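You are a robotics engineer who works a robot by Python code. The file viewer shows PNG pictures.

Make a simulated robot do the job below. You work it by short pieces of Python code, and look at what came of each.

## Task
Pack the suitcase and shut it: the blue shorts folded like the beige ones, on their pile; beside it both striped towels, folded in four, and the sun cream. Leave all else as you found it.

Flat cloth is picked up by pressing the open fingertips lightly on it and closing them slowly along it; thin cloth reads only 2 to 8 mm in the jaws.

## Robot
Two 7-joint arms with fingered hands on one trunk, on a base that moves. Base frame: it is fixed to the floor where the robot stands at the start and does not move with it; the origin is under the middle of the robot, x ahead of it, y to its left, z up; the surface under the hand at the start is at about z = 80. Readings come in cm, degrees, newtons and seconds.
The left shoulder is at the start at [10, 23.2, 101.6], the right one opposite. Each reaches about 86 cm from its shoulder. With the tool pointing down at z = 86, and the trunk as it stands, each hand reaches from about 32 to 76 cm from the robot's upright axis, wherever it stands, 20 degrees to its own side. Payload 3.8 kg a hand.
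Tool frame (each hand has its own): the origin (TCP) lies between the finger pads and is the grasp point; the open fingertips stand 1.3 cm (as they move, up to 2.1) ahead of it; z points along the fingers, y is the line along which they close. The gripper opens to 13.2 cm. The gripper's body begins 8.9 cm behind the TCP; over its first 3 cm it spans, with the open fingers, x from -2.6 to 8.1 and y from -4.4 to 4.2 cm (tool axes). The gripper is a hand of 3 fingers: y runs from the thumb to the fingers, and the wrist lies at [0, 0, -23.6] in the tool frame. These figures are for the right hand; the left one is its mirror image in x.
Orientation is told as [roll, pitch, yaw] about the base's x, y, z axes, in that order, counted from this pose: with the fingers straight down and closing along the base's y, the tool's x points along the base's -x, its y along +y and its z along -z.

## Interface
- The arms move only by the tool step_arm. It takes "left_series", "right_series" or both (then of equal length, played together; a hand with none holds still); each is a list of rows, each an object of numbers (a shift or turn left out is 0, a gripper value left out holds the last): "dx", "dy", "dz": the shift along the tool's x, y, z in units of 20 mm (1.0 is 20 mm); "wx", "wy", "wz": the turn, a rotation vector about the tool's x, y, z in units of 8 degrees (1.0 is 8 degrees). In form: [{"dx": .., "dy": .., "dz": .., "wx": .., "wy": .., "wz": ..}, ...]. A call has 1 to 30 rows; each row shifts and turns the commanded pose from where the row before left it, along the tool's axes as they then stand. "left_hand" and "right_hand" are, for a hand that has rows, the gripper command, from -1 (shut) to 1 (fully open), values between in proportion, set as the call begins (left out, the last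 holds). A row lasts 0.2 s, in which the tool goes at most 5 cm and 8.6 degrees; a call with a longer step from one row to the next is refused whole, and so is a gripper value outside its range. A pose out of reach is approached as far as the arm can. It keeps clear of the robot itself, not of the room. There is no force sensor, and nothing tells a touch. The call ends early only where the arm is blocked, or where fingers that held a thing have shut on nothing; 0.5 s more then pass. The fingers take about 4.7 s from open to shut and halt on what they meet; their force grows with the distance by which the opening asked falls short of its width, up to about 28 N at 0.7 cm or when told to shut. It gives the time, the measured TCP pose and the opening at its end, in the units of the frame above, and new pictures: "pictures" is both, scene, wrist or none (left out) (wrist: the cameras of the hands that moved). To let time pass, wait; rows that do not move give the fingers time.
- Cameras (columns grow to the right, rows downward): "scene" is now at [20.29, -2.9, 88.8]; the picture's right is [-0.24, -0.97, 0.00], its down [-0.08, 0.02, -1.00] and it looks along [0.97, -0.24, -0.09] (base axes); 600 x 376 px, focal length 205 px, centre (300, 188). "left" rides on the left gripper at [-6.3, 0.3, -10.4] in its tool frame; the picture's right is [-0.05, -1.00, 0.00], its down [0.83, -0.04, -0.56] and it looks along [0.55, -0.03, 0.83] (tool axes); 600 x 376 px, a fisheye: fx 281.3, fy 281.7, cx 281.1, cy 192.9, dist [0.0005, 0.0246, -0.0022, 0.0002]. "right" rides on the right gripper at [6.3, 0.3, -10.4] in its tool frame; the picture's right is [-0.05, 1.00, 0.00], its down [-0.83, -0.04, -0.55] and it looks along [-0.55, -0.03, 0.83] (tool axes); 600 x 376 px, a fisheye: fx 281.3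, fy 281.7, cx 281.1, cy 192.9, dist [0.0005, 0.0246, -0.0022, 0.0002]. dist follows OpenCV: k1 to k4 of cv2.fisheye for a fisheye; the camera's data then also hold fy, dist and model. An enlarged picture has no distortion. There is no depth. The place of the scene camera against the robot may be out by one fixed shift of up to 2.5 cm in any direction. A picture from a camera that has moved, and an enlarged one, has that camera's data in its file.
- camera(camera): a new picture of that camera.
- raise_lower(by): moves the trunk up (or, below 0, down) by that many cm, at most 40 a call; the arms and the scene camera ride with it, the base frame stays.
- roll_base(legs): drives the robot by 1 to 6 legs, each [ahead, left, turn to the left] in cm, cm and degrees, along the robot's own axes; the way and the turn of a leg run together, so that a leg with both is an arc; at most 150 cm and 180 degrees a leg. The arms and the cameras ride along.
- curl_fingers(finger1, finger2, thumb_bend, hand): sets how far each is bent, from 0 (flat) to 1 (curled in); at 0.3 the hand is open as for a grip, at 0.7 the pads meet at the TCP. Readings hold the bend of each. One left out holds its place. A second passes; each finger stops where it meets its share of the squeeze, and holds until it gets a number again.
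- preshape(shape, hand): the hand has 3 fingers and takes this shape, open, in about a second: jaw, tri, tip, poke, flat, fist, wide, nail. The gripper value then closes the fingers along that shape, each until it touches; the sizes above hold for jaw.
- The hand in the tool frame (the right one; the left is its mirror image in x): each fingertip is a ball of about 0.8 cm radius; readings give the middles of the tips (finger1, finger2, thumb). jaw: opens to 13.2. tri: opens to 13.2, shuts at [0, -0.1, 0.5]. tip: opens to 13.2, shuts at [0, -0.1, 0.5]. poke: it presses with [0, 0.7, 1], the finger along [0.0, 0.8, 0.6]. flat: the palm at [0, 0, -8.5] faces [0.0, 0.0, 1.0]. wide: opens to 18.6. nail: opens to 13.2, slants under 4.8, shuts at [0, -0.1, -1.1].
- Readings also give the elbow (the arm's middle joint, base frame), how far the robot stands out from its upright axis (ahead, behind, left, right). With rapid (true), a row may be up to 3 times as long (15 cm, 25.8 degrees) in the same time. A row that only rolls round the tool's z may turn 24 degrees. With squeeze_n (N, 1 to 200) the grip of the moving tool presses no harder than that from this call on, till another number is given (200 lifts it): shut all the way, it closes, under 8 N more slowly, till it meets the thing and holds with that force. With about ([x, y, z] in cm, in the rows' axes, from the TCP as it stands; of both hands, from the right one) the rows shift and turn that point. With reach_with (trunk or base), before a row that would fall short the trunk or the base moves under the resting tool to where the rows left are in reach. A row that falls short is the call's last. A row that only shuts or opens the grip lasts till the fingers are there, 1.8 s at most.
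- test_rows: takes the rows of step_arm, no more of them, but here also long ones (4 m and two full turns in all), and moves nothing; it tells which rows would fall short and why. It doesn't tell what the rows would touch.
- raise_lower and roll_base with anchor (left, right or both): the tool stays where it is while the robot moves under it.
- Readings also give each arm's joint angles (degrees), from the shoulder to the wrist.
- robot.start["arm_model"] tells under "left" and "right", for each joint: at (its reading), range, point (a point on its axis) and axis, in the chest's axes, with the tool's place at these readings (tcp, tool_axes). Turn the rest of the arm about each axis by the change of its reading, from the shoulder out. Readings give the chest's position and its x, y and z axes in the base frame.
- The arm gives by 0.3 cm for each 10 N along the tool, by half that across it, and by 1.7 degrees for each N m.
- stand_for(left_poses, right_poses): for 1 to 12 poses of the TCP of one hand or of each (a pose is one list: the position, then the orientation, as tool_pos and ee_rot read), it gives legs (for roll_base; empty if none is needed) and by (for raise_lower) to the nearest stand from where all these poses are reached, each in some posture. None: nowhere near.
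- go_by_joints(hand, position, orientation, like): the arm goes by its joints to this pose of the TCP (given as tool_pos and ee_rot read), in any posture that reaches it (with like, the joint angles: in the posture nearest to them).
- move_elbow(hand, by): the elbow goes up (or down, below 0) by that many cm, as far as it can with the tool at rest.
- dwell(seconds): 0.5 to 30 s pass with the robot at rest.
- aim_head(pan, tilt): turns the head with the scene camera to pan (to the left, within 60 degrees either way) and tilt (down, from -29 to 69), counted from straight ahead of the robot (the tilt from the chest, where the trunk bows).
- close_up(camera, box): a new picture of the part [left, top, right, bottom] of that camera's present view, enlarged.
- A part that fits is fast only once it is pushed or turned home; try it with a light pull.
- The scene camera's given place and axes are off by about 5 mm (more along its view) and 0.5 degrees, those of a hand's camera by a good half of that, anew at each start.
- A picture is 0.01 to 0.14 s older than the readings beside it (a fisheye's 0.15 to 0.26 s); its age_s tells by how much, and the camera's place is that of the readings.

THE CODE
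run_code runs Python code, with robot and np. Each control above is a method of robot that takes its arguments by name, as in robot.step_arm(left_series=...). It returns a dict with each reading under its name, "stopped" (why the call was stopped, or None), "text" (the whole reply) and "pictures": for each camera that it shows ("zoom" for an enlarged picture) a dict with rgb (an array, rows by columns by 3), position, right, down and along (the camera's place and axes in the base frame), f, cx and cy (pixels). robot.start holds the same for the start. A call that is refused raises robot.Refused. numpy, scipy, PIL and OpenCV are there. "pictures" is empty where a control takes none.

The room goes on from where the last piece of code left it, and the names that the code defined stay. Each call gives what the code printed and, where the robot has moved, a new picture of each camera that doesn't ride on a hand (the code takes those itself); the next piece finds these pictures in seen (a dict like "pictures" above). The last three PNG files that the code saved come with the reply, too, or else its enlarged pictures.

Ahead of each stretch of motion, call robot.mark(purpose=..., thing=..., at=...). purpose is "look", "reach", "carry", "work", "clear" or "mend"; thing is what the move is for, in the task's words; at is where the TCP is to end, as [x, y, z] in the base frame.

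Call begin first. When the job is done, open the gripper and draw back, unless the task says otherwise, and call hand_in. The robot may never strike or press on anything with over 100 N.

Request:
begin()

```text
The code runs in /workdir/runs/start0.
time_s: 0.0
left_tool_pos: [43.65, 7.44, 101.06]
left_ee_rot: [0.0, -0.3, 0.3]
left_width: 13.19
left_shape: jaw
left_bend: [0.3, 0.3, 0.3]
left_fingertips: [[-1.19, 7.42, 0.58], [1.22, 7.42, 0.49], [0.03, -7.53, 0.35]]
left_joint angles: [151.8, 60.1, -80.8, 102.0, -56.7, 98.7, -12.4]
left_elbow: [34.71, 35.41, 118.6]
right_tool_pos: [35.58, -25.45, 102.77]
right_ee_rot: [-0.2, -0.3, 0.4]
right_width: 13.19
right_shape: jaw
right_bend: [0.3, 0.3, 0.3]
right_fingertips: [[1.21, 7.4, 0.4], [-1.19, 7.45, 0.46], [-0.08, -7.5, 0.37]]
right_joint angles: [158.4, 94.6, -81.9, 121.3, 130.2, -108.4, -24.1]
right_elbow: [22.29, -49.8, 115.21]
trunk travel left (down, up): [-29.9, 18.3]
robot x, y, heading: [-0.03, -0.08, 0.0]
stands out: [52.0, 29.0, 41.0, 57.0]
chest position: [5.51, -0.01, 100.07]
chest axes: [[0.8427, 0.0, -0.5384], [0.0, 1.0, 0.0], [0.5384, 0.0, 0.8427]]
head pan, tilt: [-14.0, 5.0]
at 0 s; pictures: scene
```

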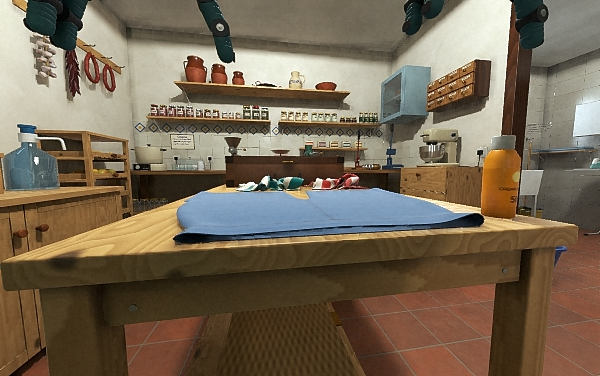

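```python
import json
print({k:v for k,v in robot.start.items() if k not in('pictures','text')})
from PIL import Image
def save(p,name,s=1):
    im=Image.fromarray(p['rgb'])
    if s!=1: im=im.resize((int(im.width*s),int(im.height*s)),Image.LANCZOS)
    im.save(name)
l=robot.camera(camera='left'); r=robot.camera(camera='right')
print(l['text']); print({k:v for k,v in l['pictures']['left'].items() if k!='rgb'})
save(l['pictures']['left'],'l.png',2); save(r['pictures']['right'],'r.png',2)
z=robot.close_up(camera='scene',box=[150,110,450,260])
save(z['pictures']['zoom'],'z.png')
print({k:v for k,v in z['pictures']['zoom'].items() if k!='rgb'}, z['pictures']['zoom']['rgb'].shape)
```

```text
{'stopped': None, 'time_s': 0.0, 'left_tool_pos': [43.65, 7.44, 101.06], 'left_ee_rot': [0.0, -0.3, 0.3], 'left_width': 13.19, 'left_shape': 'jaw', 'left_bend': [0.3, 0.3, 0.3], 'left_fingertips': [[-1.19, 7.42, 0.58], [1.22, 7.42, 0.49], [0.03, -7.53, 0.35]], 'left_joint angles': [151.8, 60.1, -80.8, 102.0, -56.7, 98.7, -12.4], 'left_elbow': [34.71, 35.41, 118.6], 'right_tool_pos': [35.58, -25.45, 102.77], 'right_ee_rot': [-0.2, -0.3, 0.4], 'right_width': 13.19, 'right_shape': 'jaw', 'right_bend': [0.3, 0.3, 0.3], 'right_fingertips': [[1.21, 7.4, 0.4], [-1.19, 7.45, 0.46], [-0.08, -7.5, 0.37]], 'right_joint angles': [158.4, 94.6, -81.9, 121.3, 130.2, -108.4, -24.1], 'right_elbow': [22.29, -49.8, 115.21], 'trunk travel left (down, up)': [-29.9, 18.3], 'robot x, y, heading': [-0.03, -0.08, 0.0], 'stands out': [52.0, 29.0, 41.0, 57.0], 'chest position': [5.51, -0.01, 100.07], 'chest axes': [[0.8427, 0.0, -0.5384], [0.0, 1.0, 0.0], [0.5384, 0.0, 0.8427]], 'head pan, tilt': [-14.0, 5.0], 'arm_model': {'left': {'at': [151.76, 60.1, -80.75, 102.0, -56.75, 98.71, -12.4], 'range': [[-66.0, 170.0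], [-23.0, 147.0], [-147.0, 147.0], [2.0, 144.0], [-164.0, 164.0], [-115.0, 115.0], [-172.0, 172.0]], 'point': [[2.0, 17.39, 0.0], [2.97, 23.16, 3.67], [6.32, 27.6, 11.57], [14.66, 35.35, 31.28], [16.73, 26.96, 36.24], [18.76, 7.44, 41.21], [21.75, 7.44, 36.59]], 'axis': [[0.0, -0.9553, -0.2955], [-0.881, -0.1398, 0.452], [-0.3465, -0.4598, -0.8176], [0.9213, -0.0029, -0.3889], [-0.1005, 0.9642, -0.2453], [0.8193, 0.2201, 0.5294], [-0.5428, 0.0001, 0.8399]], 'slides': [False, False, False, False, False, False, False], 'tcp': [31.59, 7.44, 21.36], 'tool_axes': [[-0.8399, -0.0055, -0.5428], [-0.0046, 1.0, -0.0031], [0.5428, -0.0001, -0.8399]]}, 'right': {'at': [158.36, 94.56, -81.92, 121.34, 130.16, -108.38, -24.05], 'range': [[-66.0, 170.0], [-23.0, 147.0], [-147.0, 147.0], [2.0, 144.0], [-164.0, 164.0], [-115.0, 115.0], [-172.0, 172.0]], 'point': [[2.0, -17.39, 0.0], [2.75, -23.13, 3.76], [3.53, -31.56, 8.43], [6.02, -49.8, 21.81], [8.01, -42.97, 28.8], [11.06, -25.37, 38.3], [14.04, -25.38, 33.68]], 'axis': [[0.0, -0.9553, 0.2955], [0.9295, -0.109, -0.3523], [0.0807, -0.8722, 0.4826], [-0.9709, 0.0409, 0.2361], [0.1508, 0.87, 0.4694], [0.7685, -0.4019, 0.4979], [0.5425, -0.0032, -0.84]], 'slides': [False, False, False, False, False, False, False], 'tcp': [23.88, -25.44, 18.45], 'tool_axes': [[-0.84, -0.0062, -0.5425], [-0.0035, 1.0, -0.0061], [0.5425, -0.0032, -0.84]]}}}
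taken
{'position': array([ 49.83,   7.76, 111.5 ]), 'right': array([ 0.0577, -0.9984,  0.0011]), 'down': array([-0.8336, -0.0475,  0.5503]), 'along': array([-0.5492, -0.0327, -0.835 ]), 'f': 281.3, 'cx': 281.1, 'cy': 192.9, 'fy': 281.7, 'dist': array([ 0.0005,  0.0246, -0.0022,  0.0002]), 'model': 'fisheye', 'age_s': 0.202}
{'position': array([20.29, -2.9 , 88.8 ]), 'right': array([-0.2412, -0.9705,  0.    ]), 'down': array([-0.0844,  0.021 , -0.9962]), 'along': array([ 0.9668, -0.2403, -0.087 ]), 'f': 409.9, 'cx': 300.0, 'cy': 194.0, 'age_s': 0.026} (376, 600, 3)
at 0 s; pictures: l.png, r.png, z.png
```

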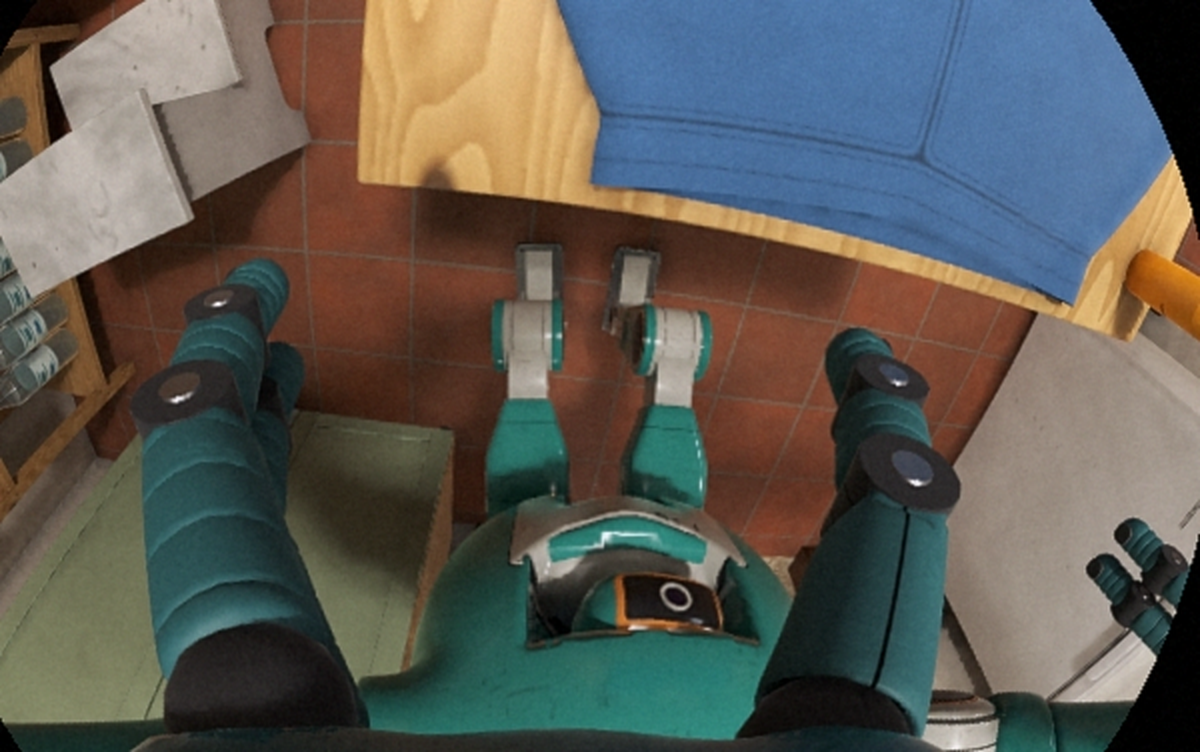

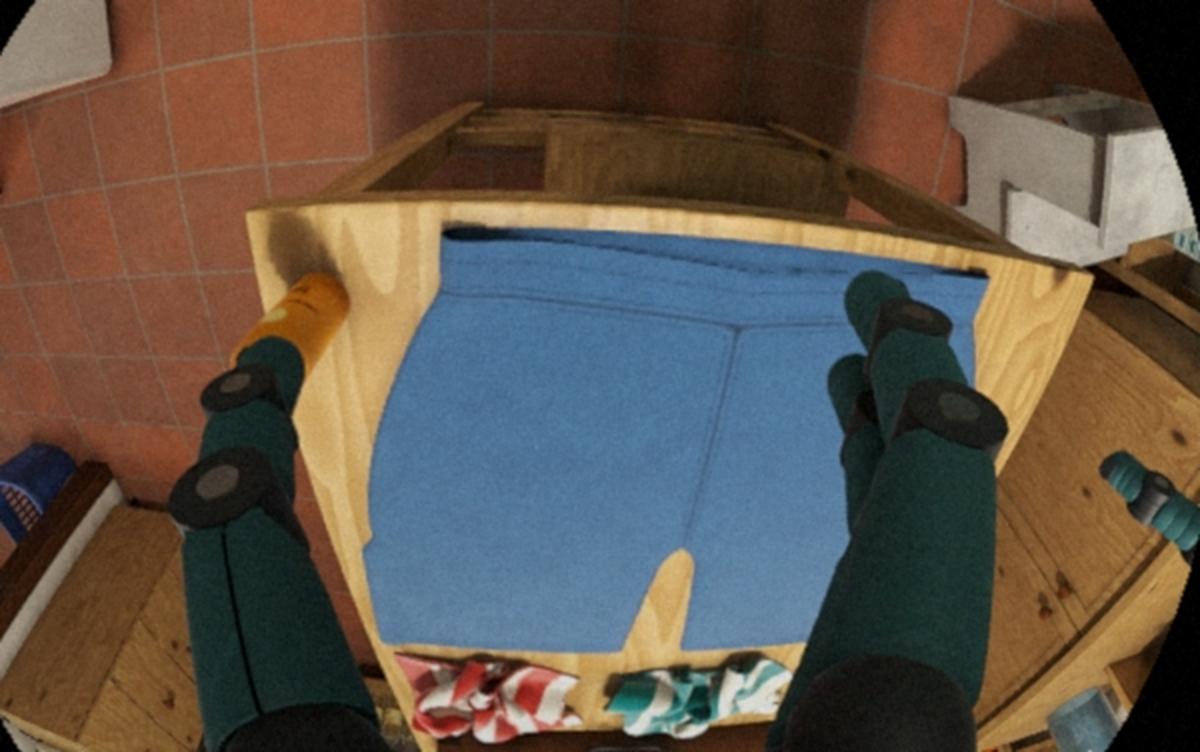

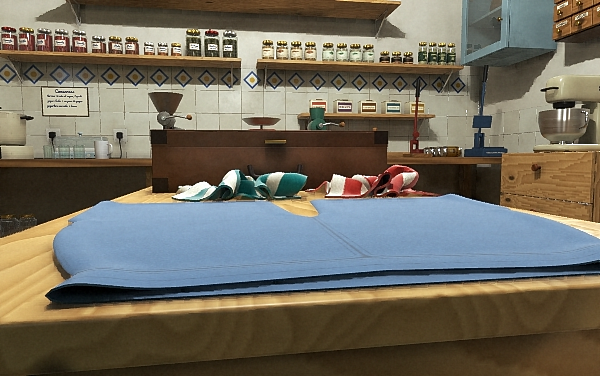

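```python
import cv2
from scipy.spatial.transform import Rotation as Rot
def proj(p,P):
    P=np.asarray(P,float); d=P-np.asarray(p['position'])
    x=d@np.asarray(p['right']); y=d@np.asarray(p['down']); z=d@np.asarray(p['along'])
    if p.get('model')=='fisheye':
        r=np.hypot(x,y); th=np.arctan2(r,z); k=p['dist']
        td=th*(1+k[0]*th**2+k[1]*th**4+k[2]*th**6+k[3]*th**8)
        s=td/np.maximum(r,1e-9)
        return np.stack([p['cx']+p['f']*x*s,p['cy']+p['fy']*y*s],-1)
    z=np.where(z>1e-3,z,1e-3)
    return np.stack([p['cx']+p['f']*x/z,p['cy']+p.get('fy',p['f'])*y/z],-1)
def ray(p,u,v):
    a=(u-p['cx'])/p['f']; b=(v-p['cy'])/p.get('fy',p['f'])
    if p.get('model')=='fisheye':
        td=np.hypot(a,b); th=td; k=p['dist']
        for i in range(20):
            f=th*(1+k[0]*th**2+k[1]*th**4+k[2]*th**6+k[3]*th**8)-td
            th-=f/(1+3*k[0]*th**2+5*k[1]*th**4+7*k[2]*th**6+9*k[3]*th**8)
        s=np.sin(th)/max(td,1e-9); c=np.array([a*s,b*s,np.cos(th)])
    else: c=np.array([a,b,1.])
    d=c[0]*np.asarray(p['right'])+c[1]*np.asarray(p['down'])+c[2]*np.asarray(p['along'])
    return d/np.linalg.norm(d)
def hit(p,u,v,z=80.):
    d=ray(p,u,v); o=np.asarray(p['position']); return o+d*(z-o[2])/d[2]
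def tri(*obs):
    A=np.zeros((3,3)); b=np.zeros(3)
    for p,u,v in obs:
        d=ray(p,u,v); M=np.eye(3)-np.outer(d,d); A+=M; b+=M@np.asarray(p['position'])
    X=np.linalg.solve(A,b)
    return X,[round(float(np.linalg.norm(np.cross(ray(p,u,v),X-np.asarray(p['position'])))),2) for p,u,v in obs]
def ortho(p,xr,yr,z=80.,s=8,name=None,grid=10):
    xs=np.arange(xr[1],xr[0],-1/s); ys=np.arange(yr[1],yr[0],-1/s)
    X,Y=np.meshgrid(xs,ys,indexing='ij')
    uv=proj(p,np.stack([X,Y,np.full_like(X,z)],-1)).astype(np.float32)
    im=cv2.remap(p['rgb'],uv[...,0],uv[...,1],cv2.INTER_CUBIC)
    im=np.ascontiguousarray(im)
    if grid:
        ov=im.copy()
        for x in range(int(np.ceil(xr[0]/grid))*grid,int(xr[1])+1,grid):
            r=int((xr[1]-x)*s); cv2.line(ov,(0,r),(im.shape[1],r),(255,255,0),1)
        for y in range(int(np.ceil(yr[0]/grid))*grid,int(yr[1])+1,grid):
            c=int((yr[1]-y)*s); cv2.line(ov,(c,0),(c,im.shape[0]),(255,255,0),1)
        im=cv2.addWeighted(im,0.65,ov,0.35,0)
        for x in range(int(np.ceil(xr[0]/grid))*grid,int(xr[1])+1,grid):
            r=int((xr[1]-x)*s); cv2.putText(im,str(x),(2,r-2),0,0.45,(255,255,255),1)
        for y in range(int(np.ceil(yr[0]/grid))*grid,int(yr[1])+1,grid):
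            c=int((yr[1]-y)*s); cv2.putText(im,str(y),(c+2,12),0,0.45,(255,255,255),1)
    if name: Image.fromarray(im).save(name)
    return im
L0=l['pictures']['left']; R0=r['pictures']['right']; S0=robot.start['pictures']['scene']
ortho(R0,(25,130),(-60,45),name='o.png');
ortho(L0,(25,70),(-60,45),name='o2.png');
z=robot.close_up(camera='scene',box=[215,135,365,205]); save(z['pictures']['zoom'],'z.png',2); Z0=z['pictures']['zoom']
```

```text
at 0 s; pictures: o.png, o2.png, z.png
```

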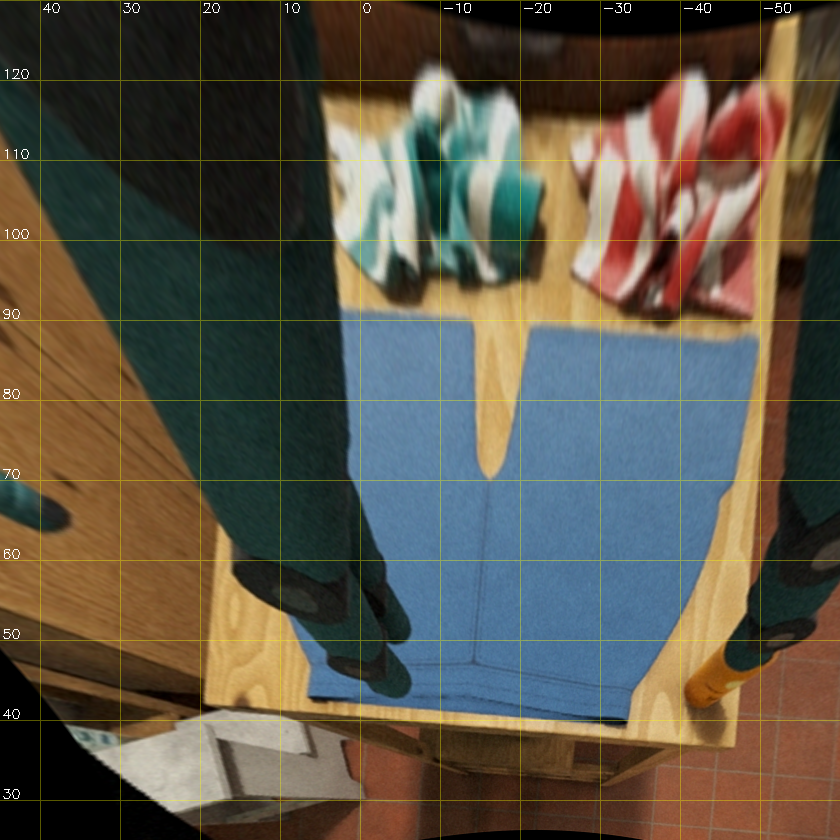

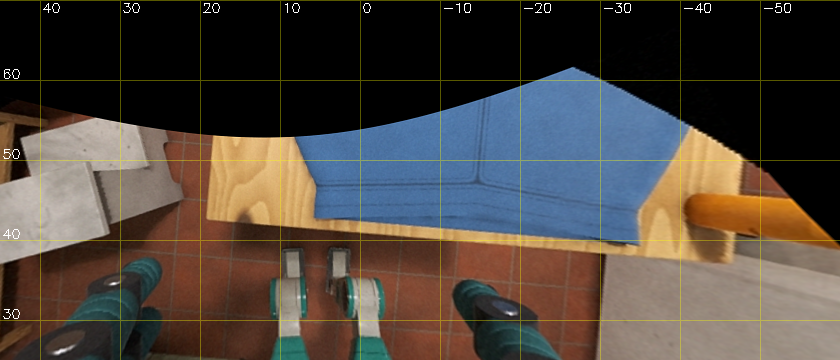

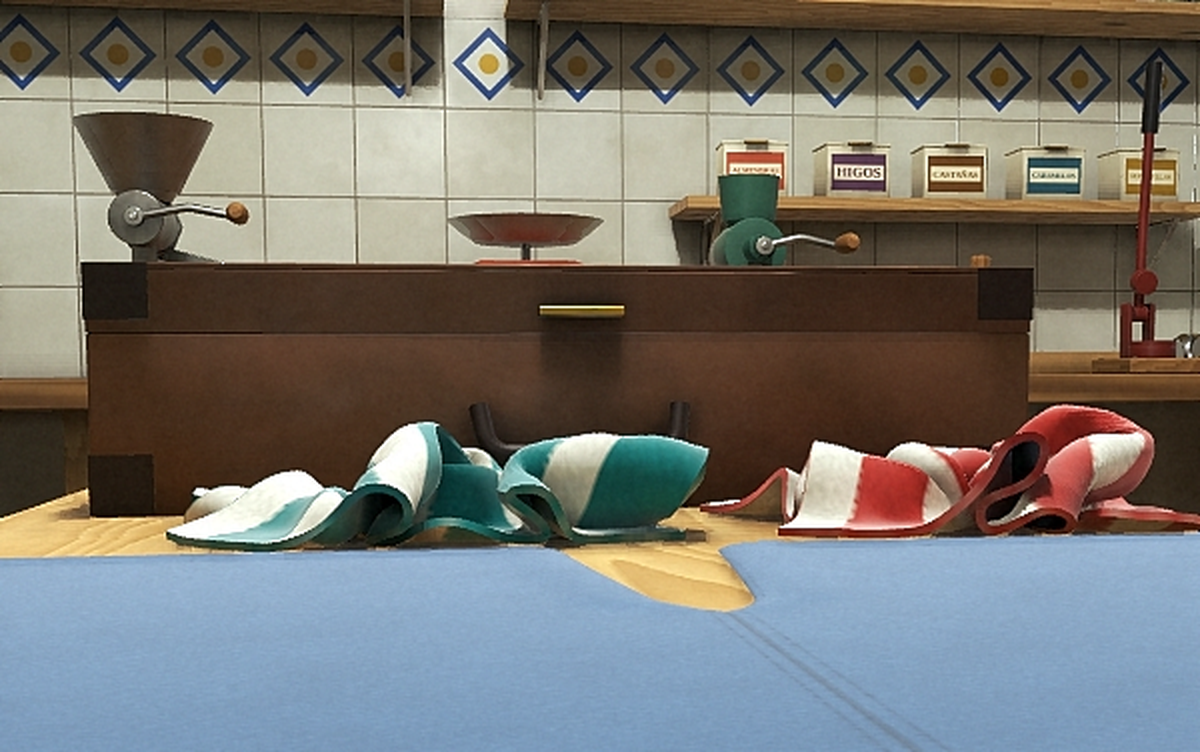

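```python
print(hit(Z0,46,258))
robot.mark(purpose='look',thing='table with suitcase, towels and shorts',at=[43.6,7.4,119])
o=robot.raise_lower(by=18)
print(o['text'])
o=robot.aim_head(pan=-10,tilt=20)
print(o['text']); S1=o['pictures']['scene']; print({k:v for k,v in S1.items() if k!='rgb'})
l=robot.camera(camera='left'); r=robot.camera(camera='right')
L1=l['pictures']['left']; R1=r['pictures']['right']
save(S1,'s.png',2); save(R1,'r.png',2); save(L1,'l.png',2)
```

```text
[129.91387693   8.30617174  80.        ]
time_s: 2.7
left_tool_pos: [43.92, 7.42, 118.78]
left_ee_rot: [0.1, 0.1, 0.4]
left_width: 13.19
left_shape: jaw
left_bend: [0.3, 0.3, 0.3]
left_fingertips: [[-1.19, 7.42, 0.58], [1.22, 7.42, 0.49], [0.03, -7.53, 0.35]]
left_joint angles: [111.8, 46.1, -62.8, 86.1, -70.4, 108.6, -20.1]
left_elbow: [31.41, 32.6, 132.11]
right_tool_pos: [35.78, -25.43, 120.49]
right_ee_rot: [-0.2, 0.3, 0.5]
right_width: 13.19
right_shape: jaw
right_bend: [0.3, 0.3, 0.3]
right_fingertips: [[1.21, 7.4, 0.4], [-1.19, 7.45, 0.46], [-0.08, -7.5, 0.37]]
right_joint angles: [100.5, 77.6, -49.5, 108.7, 118.6, -115.2, -27.1]
right_elbow: [21.61, -47.8, 130.4]
trunk travel left (down, up): [-47.9, 0.3]
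robot x, y, heading: [-0.02, -0.08, 0.0]
stands out: [52.0, 28.0, 39.0, 55.0]
chest position: [-1.38, -0.01, 118.15]
chest axes: [[0.9908, 0.0001, -0.1355], [-0.0001, 1.0, 0.0001], [0.1355, -0.0001, 0.9908]]
head pan, tilt: [-14.0, 5.0]
time_s: 3.9
left_tool_pos: [43.68, 7.42, 119.02]
left_ee_rot: [0.1, -0.2, 0.4]
left_width: 13.19
left_shape: jaw
left_bend: [0.3, 0.3, 0.3]
left_fingertips: [[-1.19, 7.42, 0.58], [1.22, 7.42, 0.49], [0.03, -7.53, 0.35]]
left_joint angles: [112.0, 46.2, -62.8, 86.2, -70.3, 108.6, -20.0]
left_elbow: [31.3, 32.62, 132.2]
right_tool_pos: [35.64, -25.43, 120.71]
right_ee_rot: [-0.2, 0.0, 0.5]
right_width: 13.19
right_shape: jaw
right_bend: [0.3, 0.3, 0.3]
right_fingertips: [[1.21, 7.4, 0.4], [-1.19, 7.45, 0.46], [-0.08, -7.5, 0.37]]
right_joint angles: [100.7, 77.6, -49.4, 108.7, 118.6, -115.2, -27.2]
right_elbow: [21.47, -47.83, 130.42]
trunk travel left (down, up): [-47.9, 0.3]
robot x, y, heading: [-0.03, -0.08, 0.0]
stands out: [52.0, 28.0, 39.0, 55.0]
chest position: [-1.56, -0.01, 118.18]
chest axes: [[0.991, 0.0, -0.1336], [0.0, 1.0, 0.0], [0.1336, 0.0, 0.991]]
head pan, tilt: [-10.0, 20.0]
{'position': array([ 22.63,  -2.09, 107.14]), 'right': array([-0.1742, -0.9847,  0.    ]), 'down': array([-0.3361,  0.0595, -0.9399]), 'along': array([ 0.9256, -0.1638, -0.3413]), 'f': 205.0, 'cx': 300.0, 'cy': 188.0, 'age_s': 0.035}
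at 4 s; pictures: scene, s.png, r.png, l.png
```

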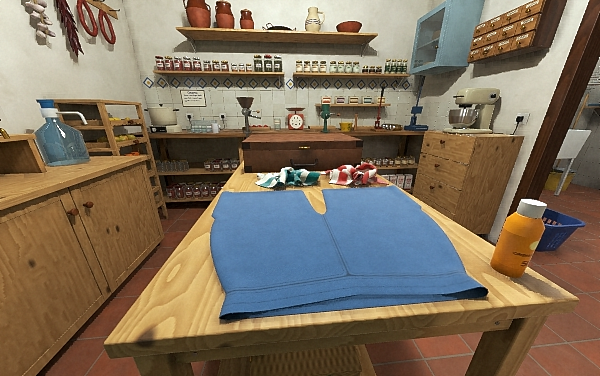

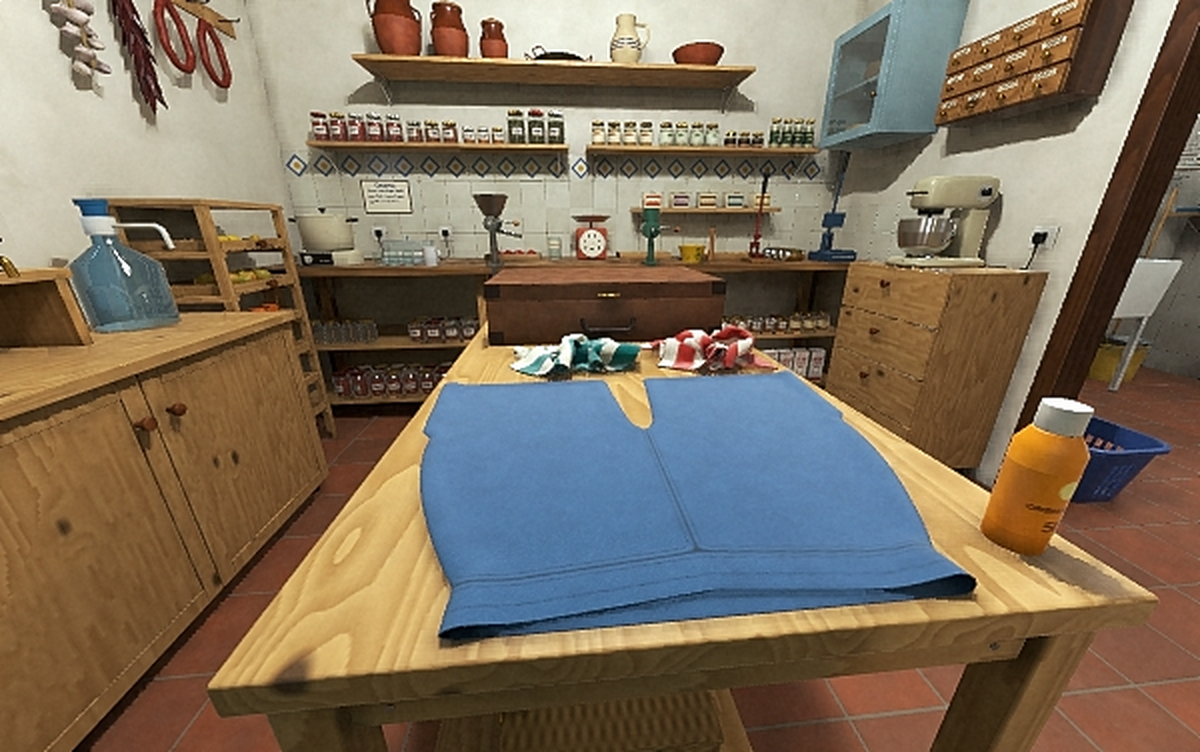

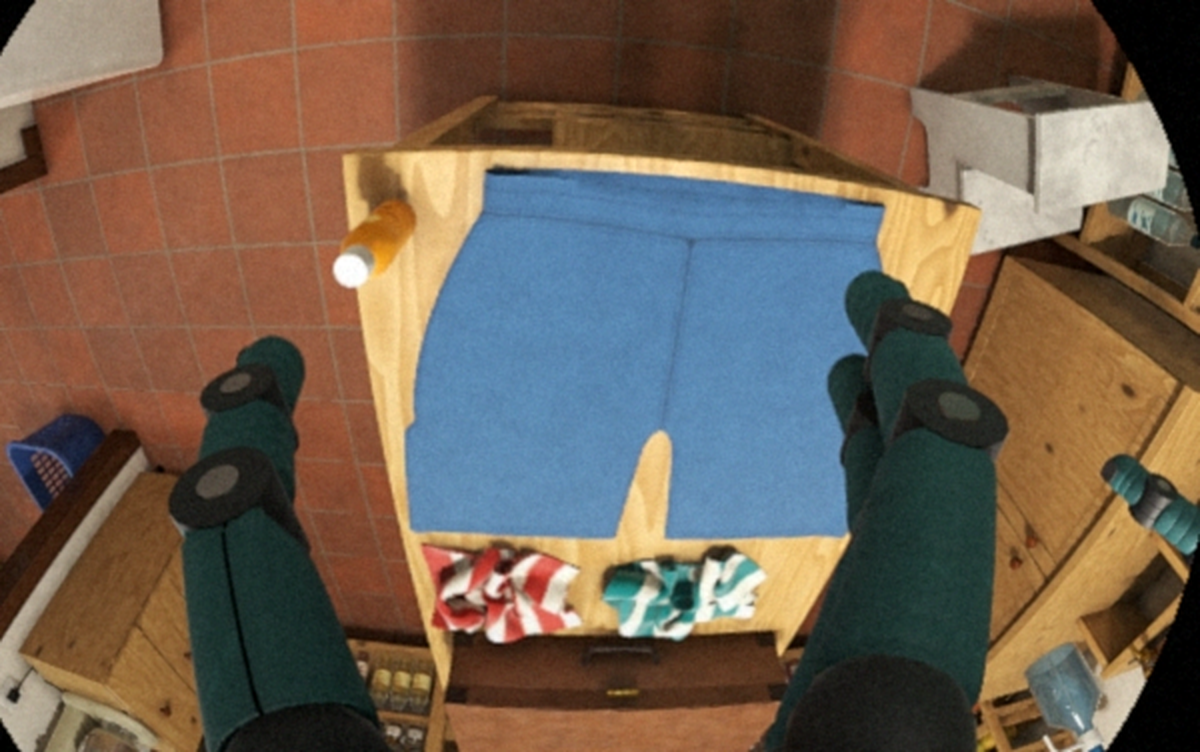

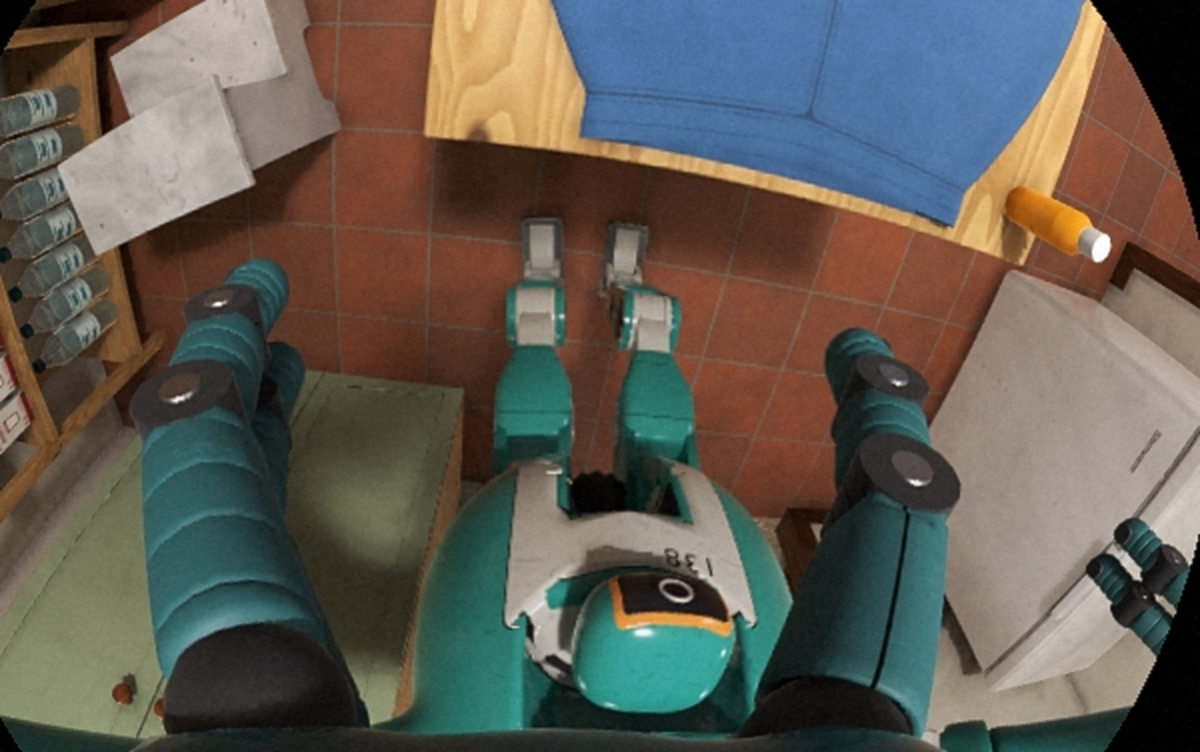

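```python
ortho(R1,(25,150),(-65,45),name='o.png');
ortho(S1,(25,150),(-65,45),name='o2.png');
a=ortho(R1,(-60,300),(-220,160),z=0,s=2,grid=50); b=ortho(S1,(-60,300),(-220,160),z=0,s=2,grid=50)
Image.fromarray(np.hstack([a,b])).save('f.png')
```

```text
at 4 s; pictures: o.png, o2.png, f.png
```

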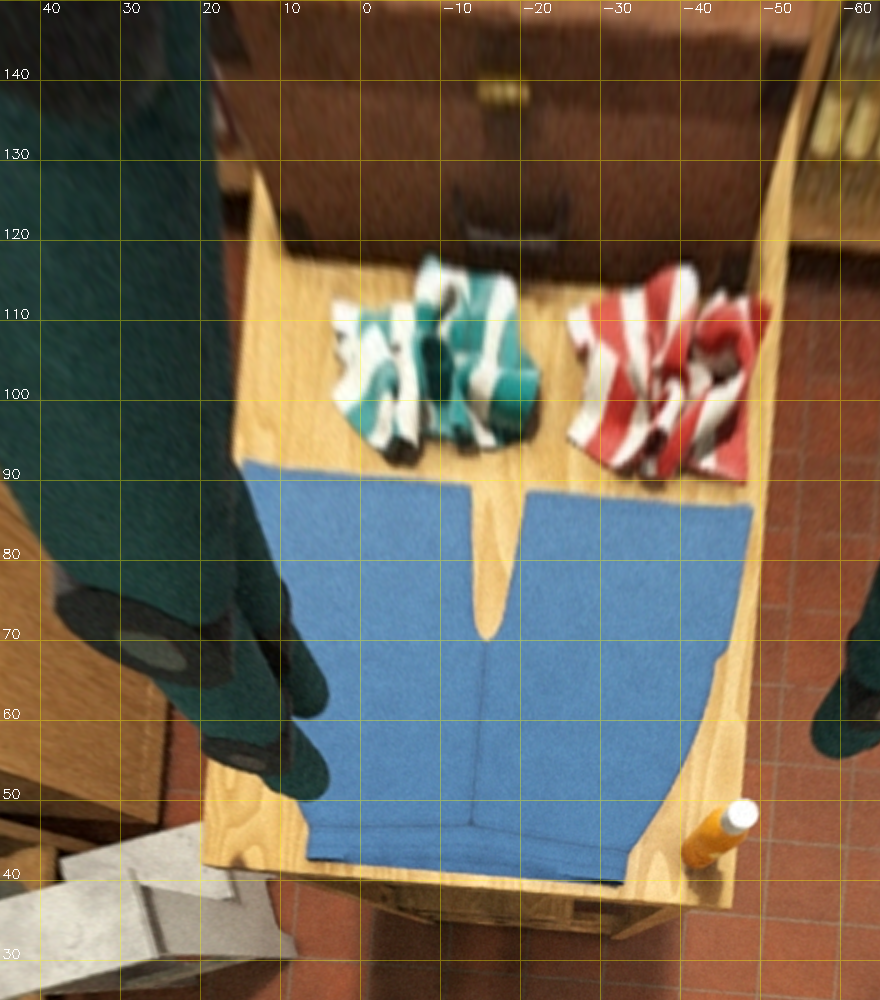

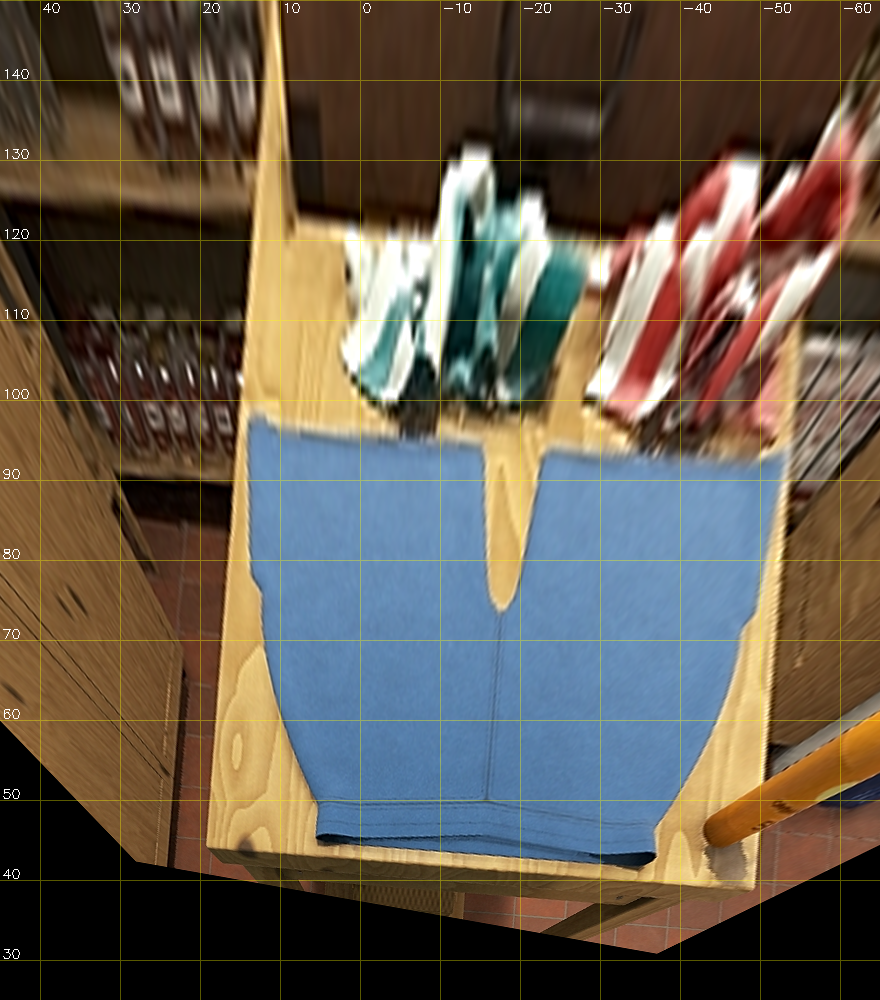

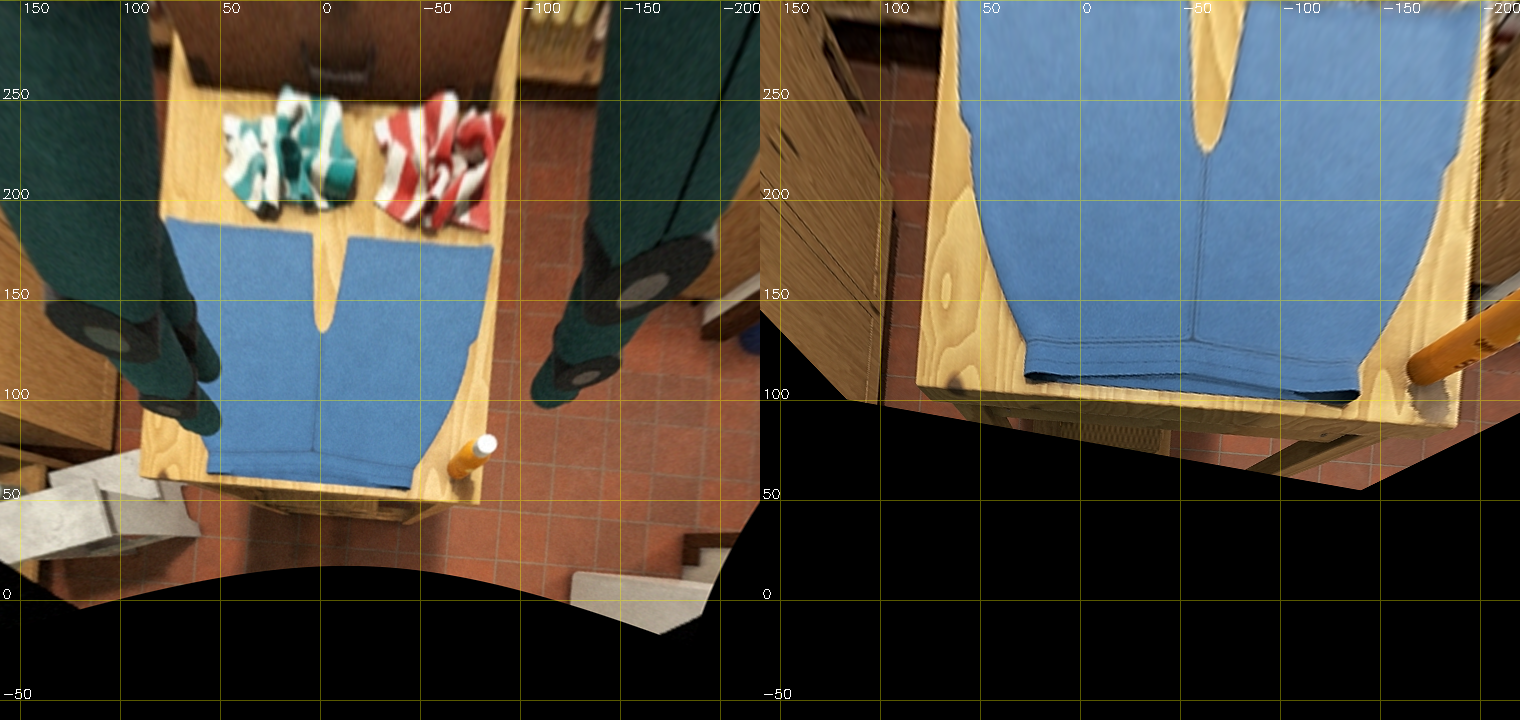

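```python
robot.mark(purpose='look',thing='way along the right side of the table',at=[43.6,7.4,119])
o=robot.aim_head(pan=-58,tilt=32)
S2=o['pictures']['scene']; save(S2,'s.png',2)
b=ortho(S2,(-100,260),(-260,60),z=0,s=2.5,grid=25,name='f.png')
b=ortho(L1,(-120,80),(-200,160),z=0,s=2.5,grid=25,name='f2.png')
```

```text
at 5 s; pictures: scene, s.png, f.png, f2.png
```

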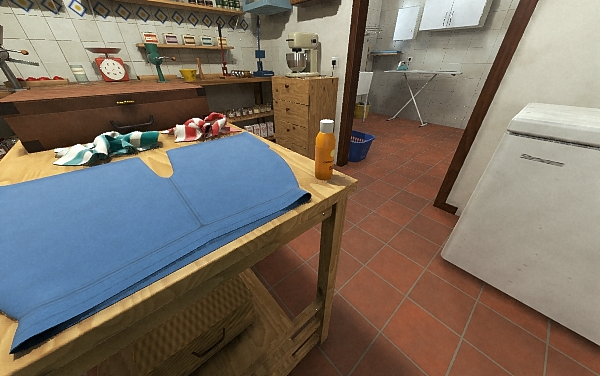

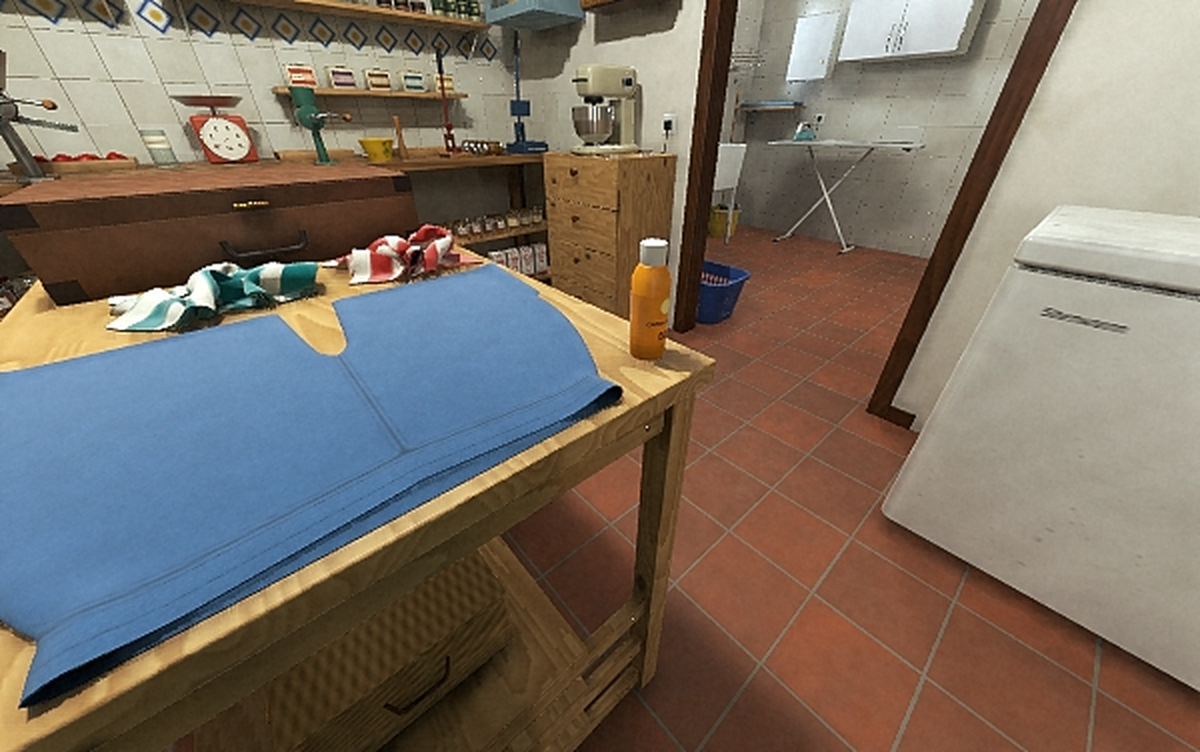

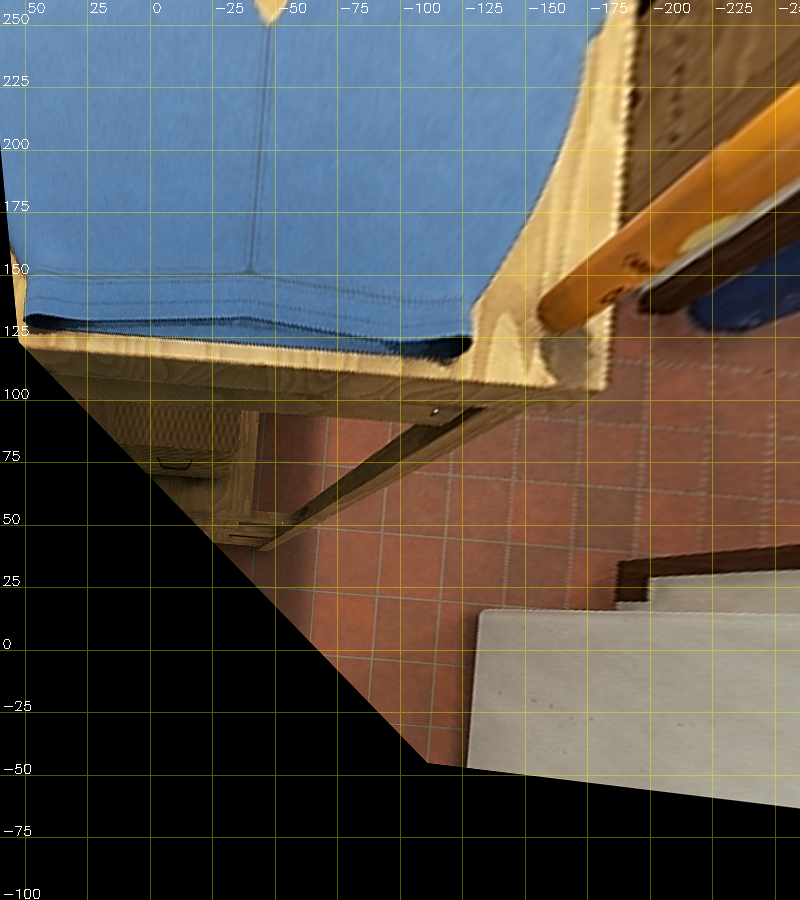

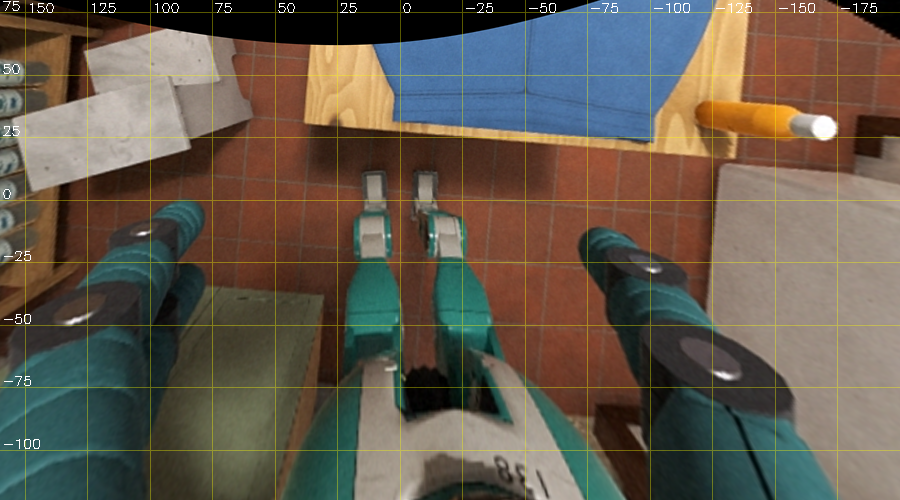

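```python
RD=np.diag([-1.,1,-1])
def rot2R(e): return Rot.from_euler('xyz',e,degrees=True).as_matrix()@RD
def R2rot(R): return Rot.from_matrix(R@RD).as_euler('xyz',degrees=True)
ST=dict(o)
def upd(o):
    ST.update({k:v for k,v in o.items() if k not in('pictures',)}); return o
def pose(h): return np.array(ST[h+'_tool_pos'],float),rot2R(ST[h+'_ee_rot'])
def twist_leg(dx,dy,th):
    t=np.radians(th)
    if abs(t)<1e-4: return [dx,dy,th]
    V=np.array([[np.sin(t),-(1-np.cos(t))],[1-np.cos(t),np.sin(t)]])/t
    a=np.linalg.solve(V,[dx,dy]); return [float(a[0]),float(a[1]),float(th)]
robot.mark(purpose='reach',thing='suitcase lid',at=[112,-48,119])
legs=[[0,-68,0],[38,-22,0],[42,0,0],twist_leg(36,0,85.4)]
print(legs)
o=upd(robot.roll_base(legs=legs)); print(o['text'])
o=upd(robot.aim_head(pan=0,tilt=28)); S3=o['pictures']['scene']; save(S3,'s.png',2)
R3=robot.camera(camera='right')['pictures']['right']; L3=robot.camera(camera='left')['pictures']['left']
save(R3,'r.png',2); save(L3,'l.png',2)
```

```text
[[0, -68, 0], [38, -22, 0], [42, 0, 0], [29.074526928508018, -26.829201261656834, 85.4]]
time_s: 19.9
left_tool_pos: [112.57, -45.82, 119.13]
left_ee_rot: [0.1, -0.3, 86.5]
left_width: 13.19
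left_shape: jaw
left_bend: [0.3, 0.3, 0.3]
left_fingertips: [[-1.19, 7.42, 0.58], [1.22, 7.42, 0.49], [0.03, -7.53, 0.35]]
left_joint angles: [112.0, 46.3, -62.8, 86.2, -70.3, 108.6, -19.9]
left_elbow: [86.7, -56.4, 132.28]
right_tool_pos: [144.85, -56.06, 120.8]
right_ee_rot: [-0.2, -0.1, 86.7]
right_width: 13.19
right_shape: jaw
right_bend: [0.3, 0.3, 0.3]
right_fingertips: [[1.21, 7.4, 0.4], [-1.19, 7.45, 0.46], [-0.08, -7.5, 0.37]]
right_joint angles: [100.8, 77.6, -49.4, 108.7, 118.6, -115.3, -27.1]
right_elbow: [166.21, -71.62, 130.51]
trunk travel left (down, up): [-47.9, 0.2]
robot x, y, heading: [117.24, -89.74, 86.1]
stands out: [52.0, 28.0, 39.0, 55.0]
chest position: [116.96, -91.4, 118.17]
chest axes: [[0.0664, 0.9889, -0.1328], [-0.9978, 0.067, 0.0], [0.0089, 0.1325, 0.9911]]
head pan, tilt: [-45.9, 31.9]
cut short: leg 4
at 21 s; pictures: scene, s.png, r.png, l.png
```

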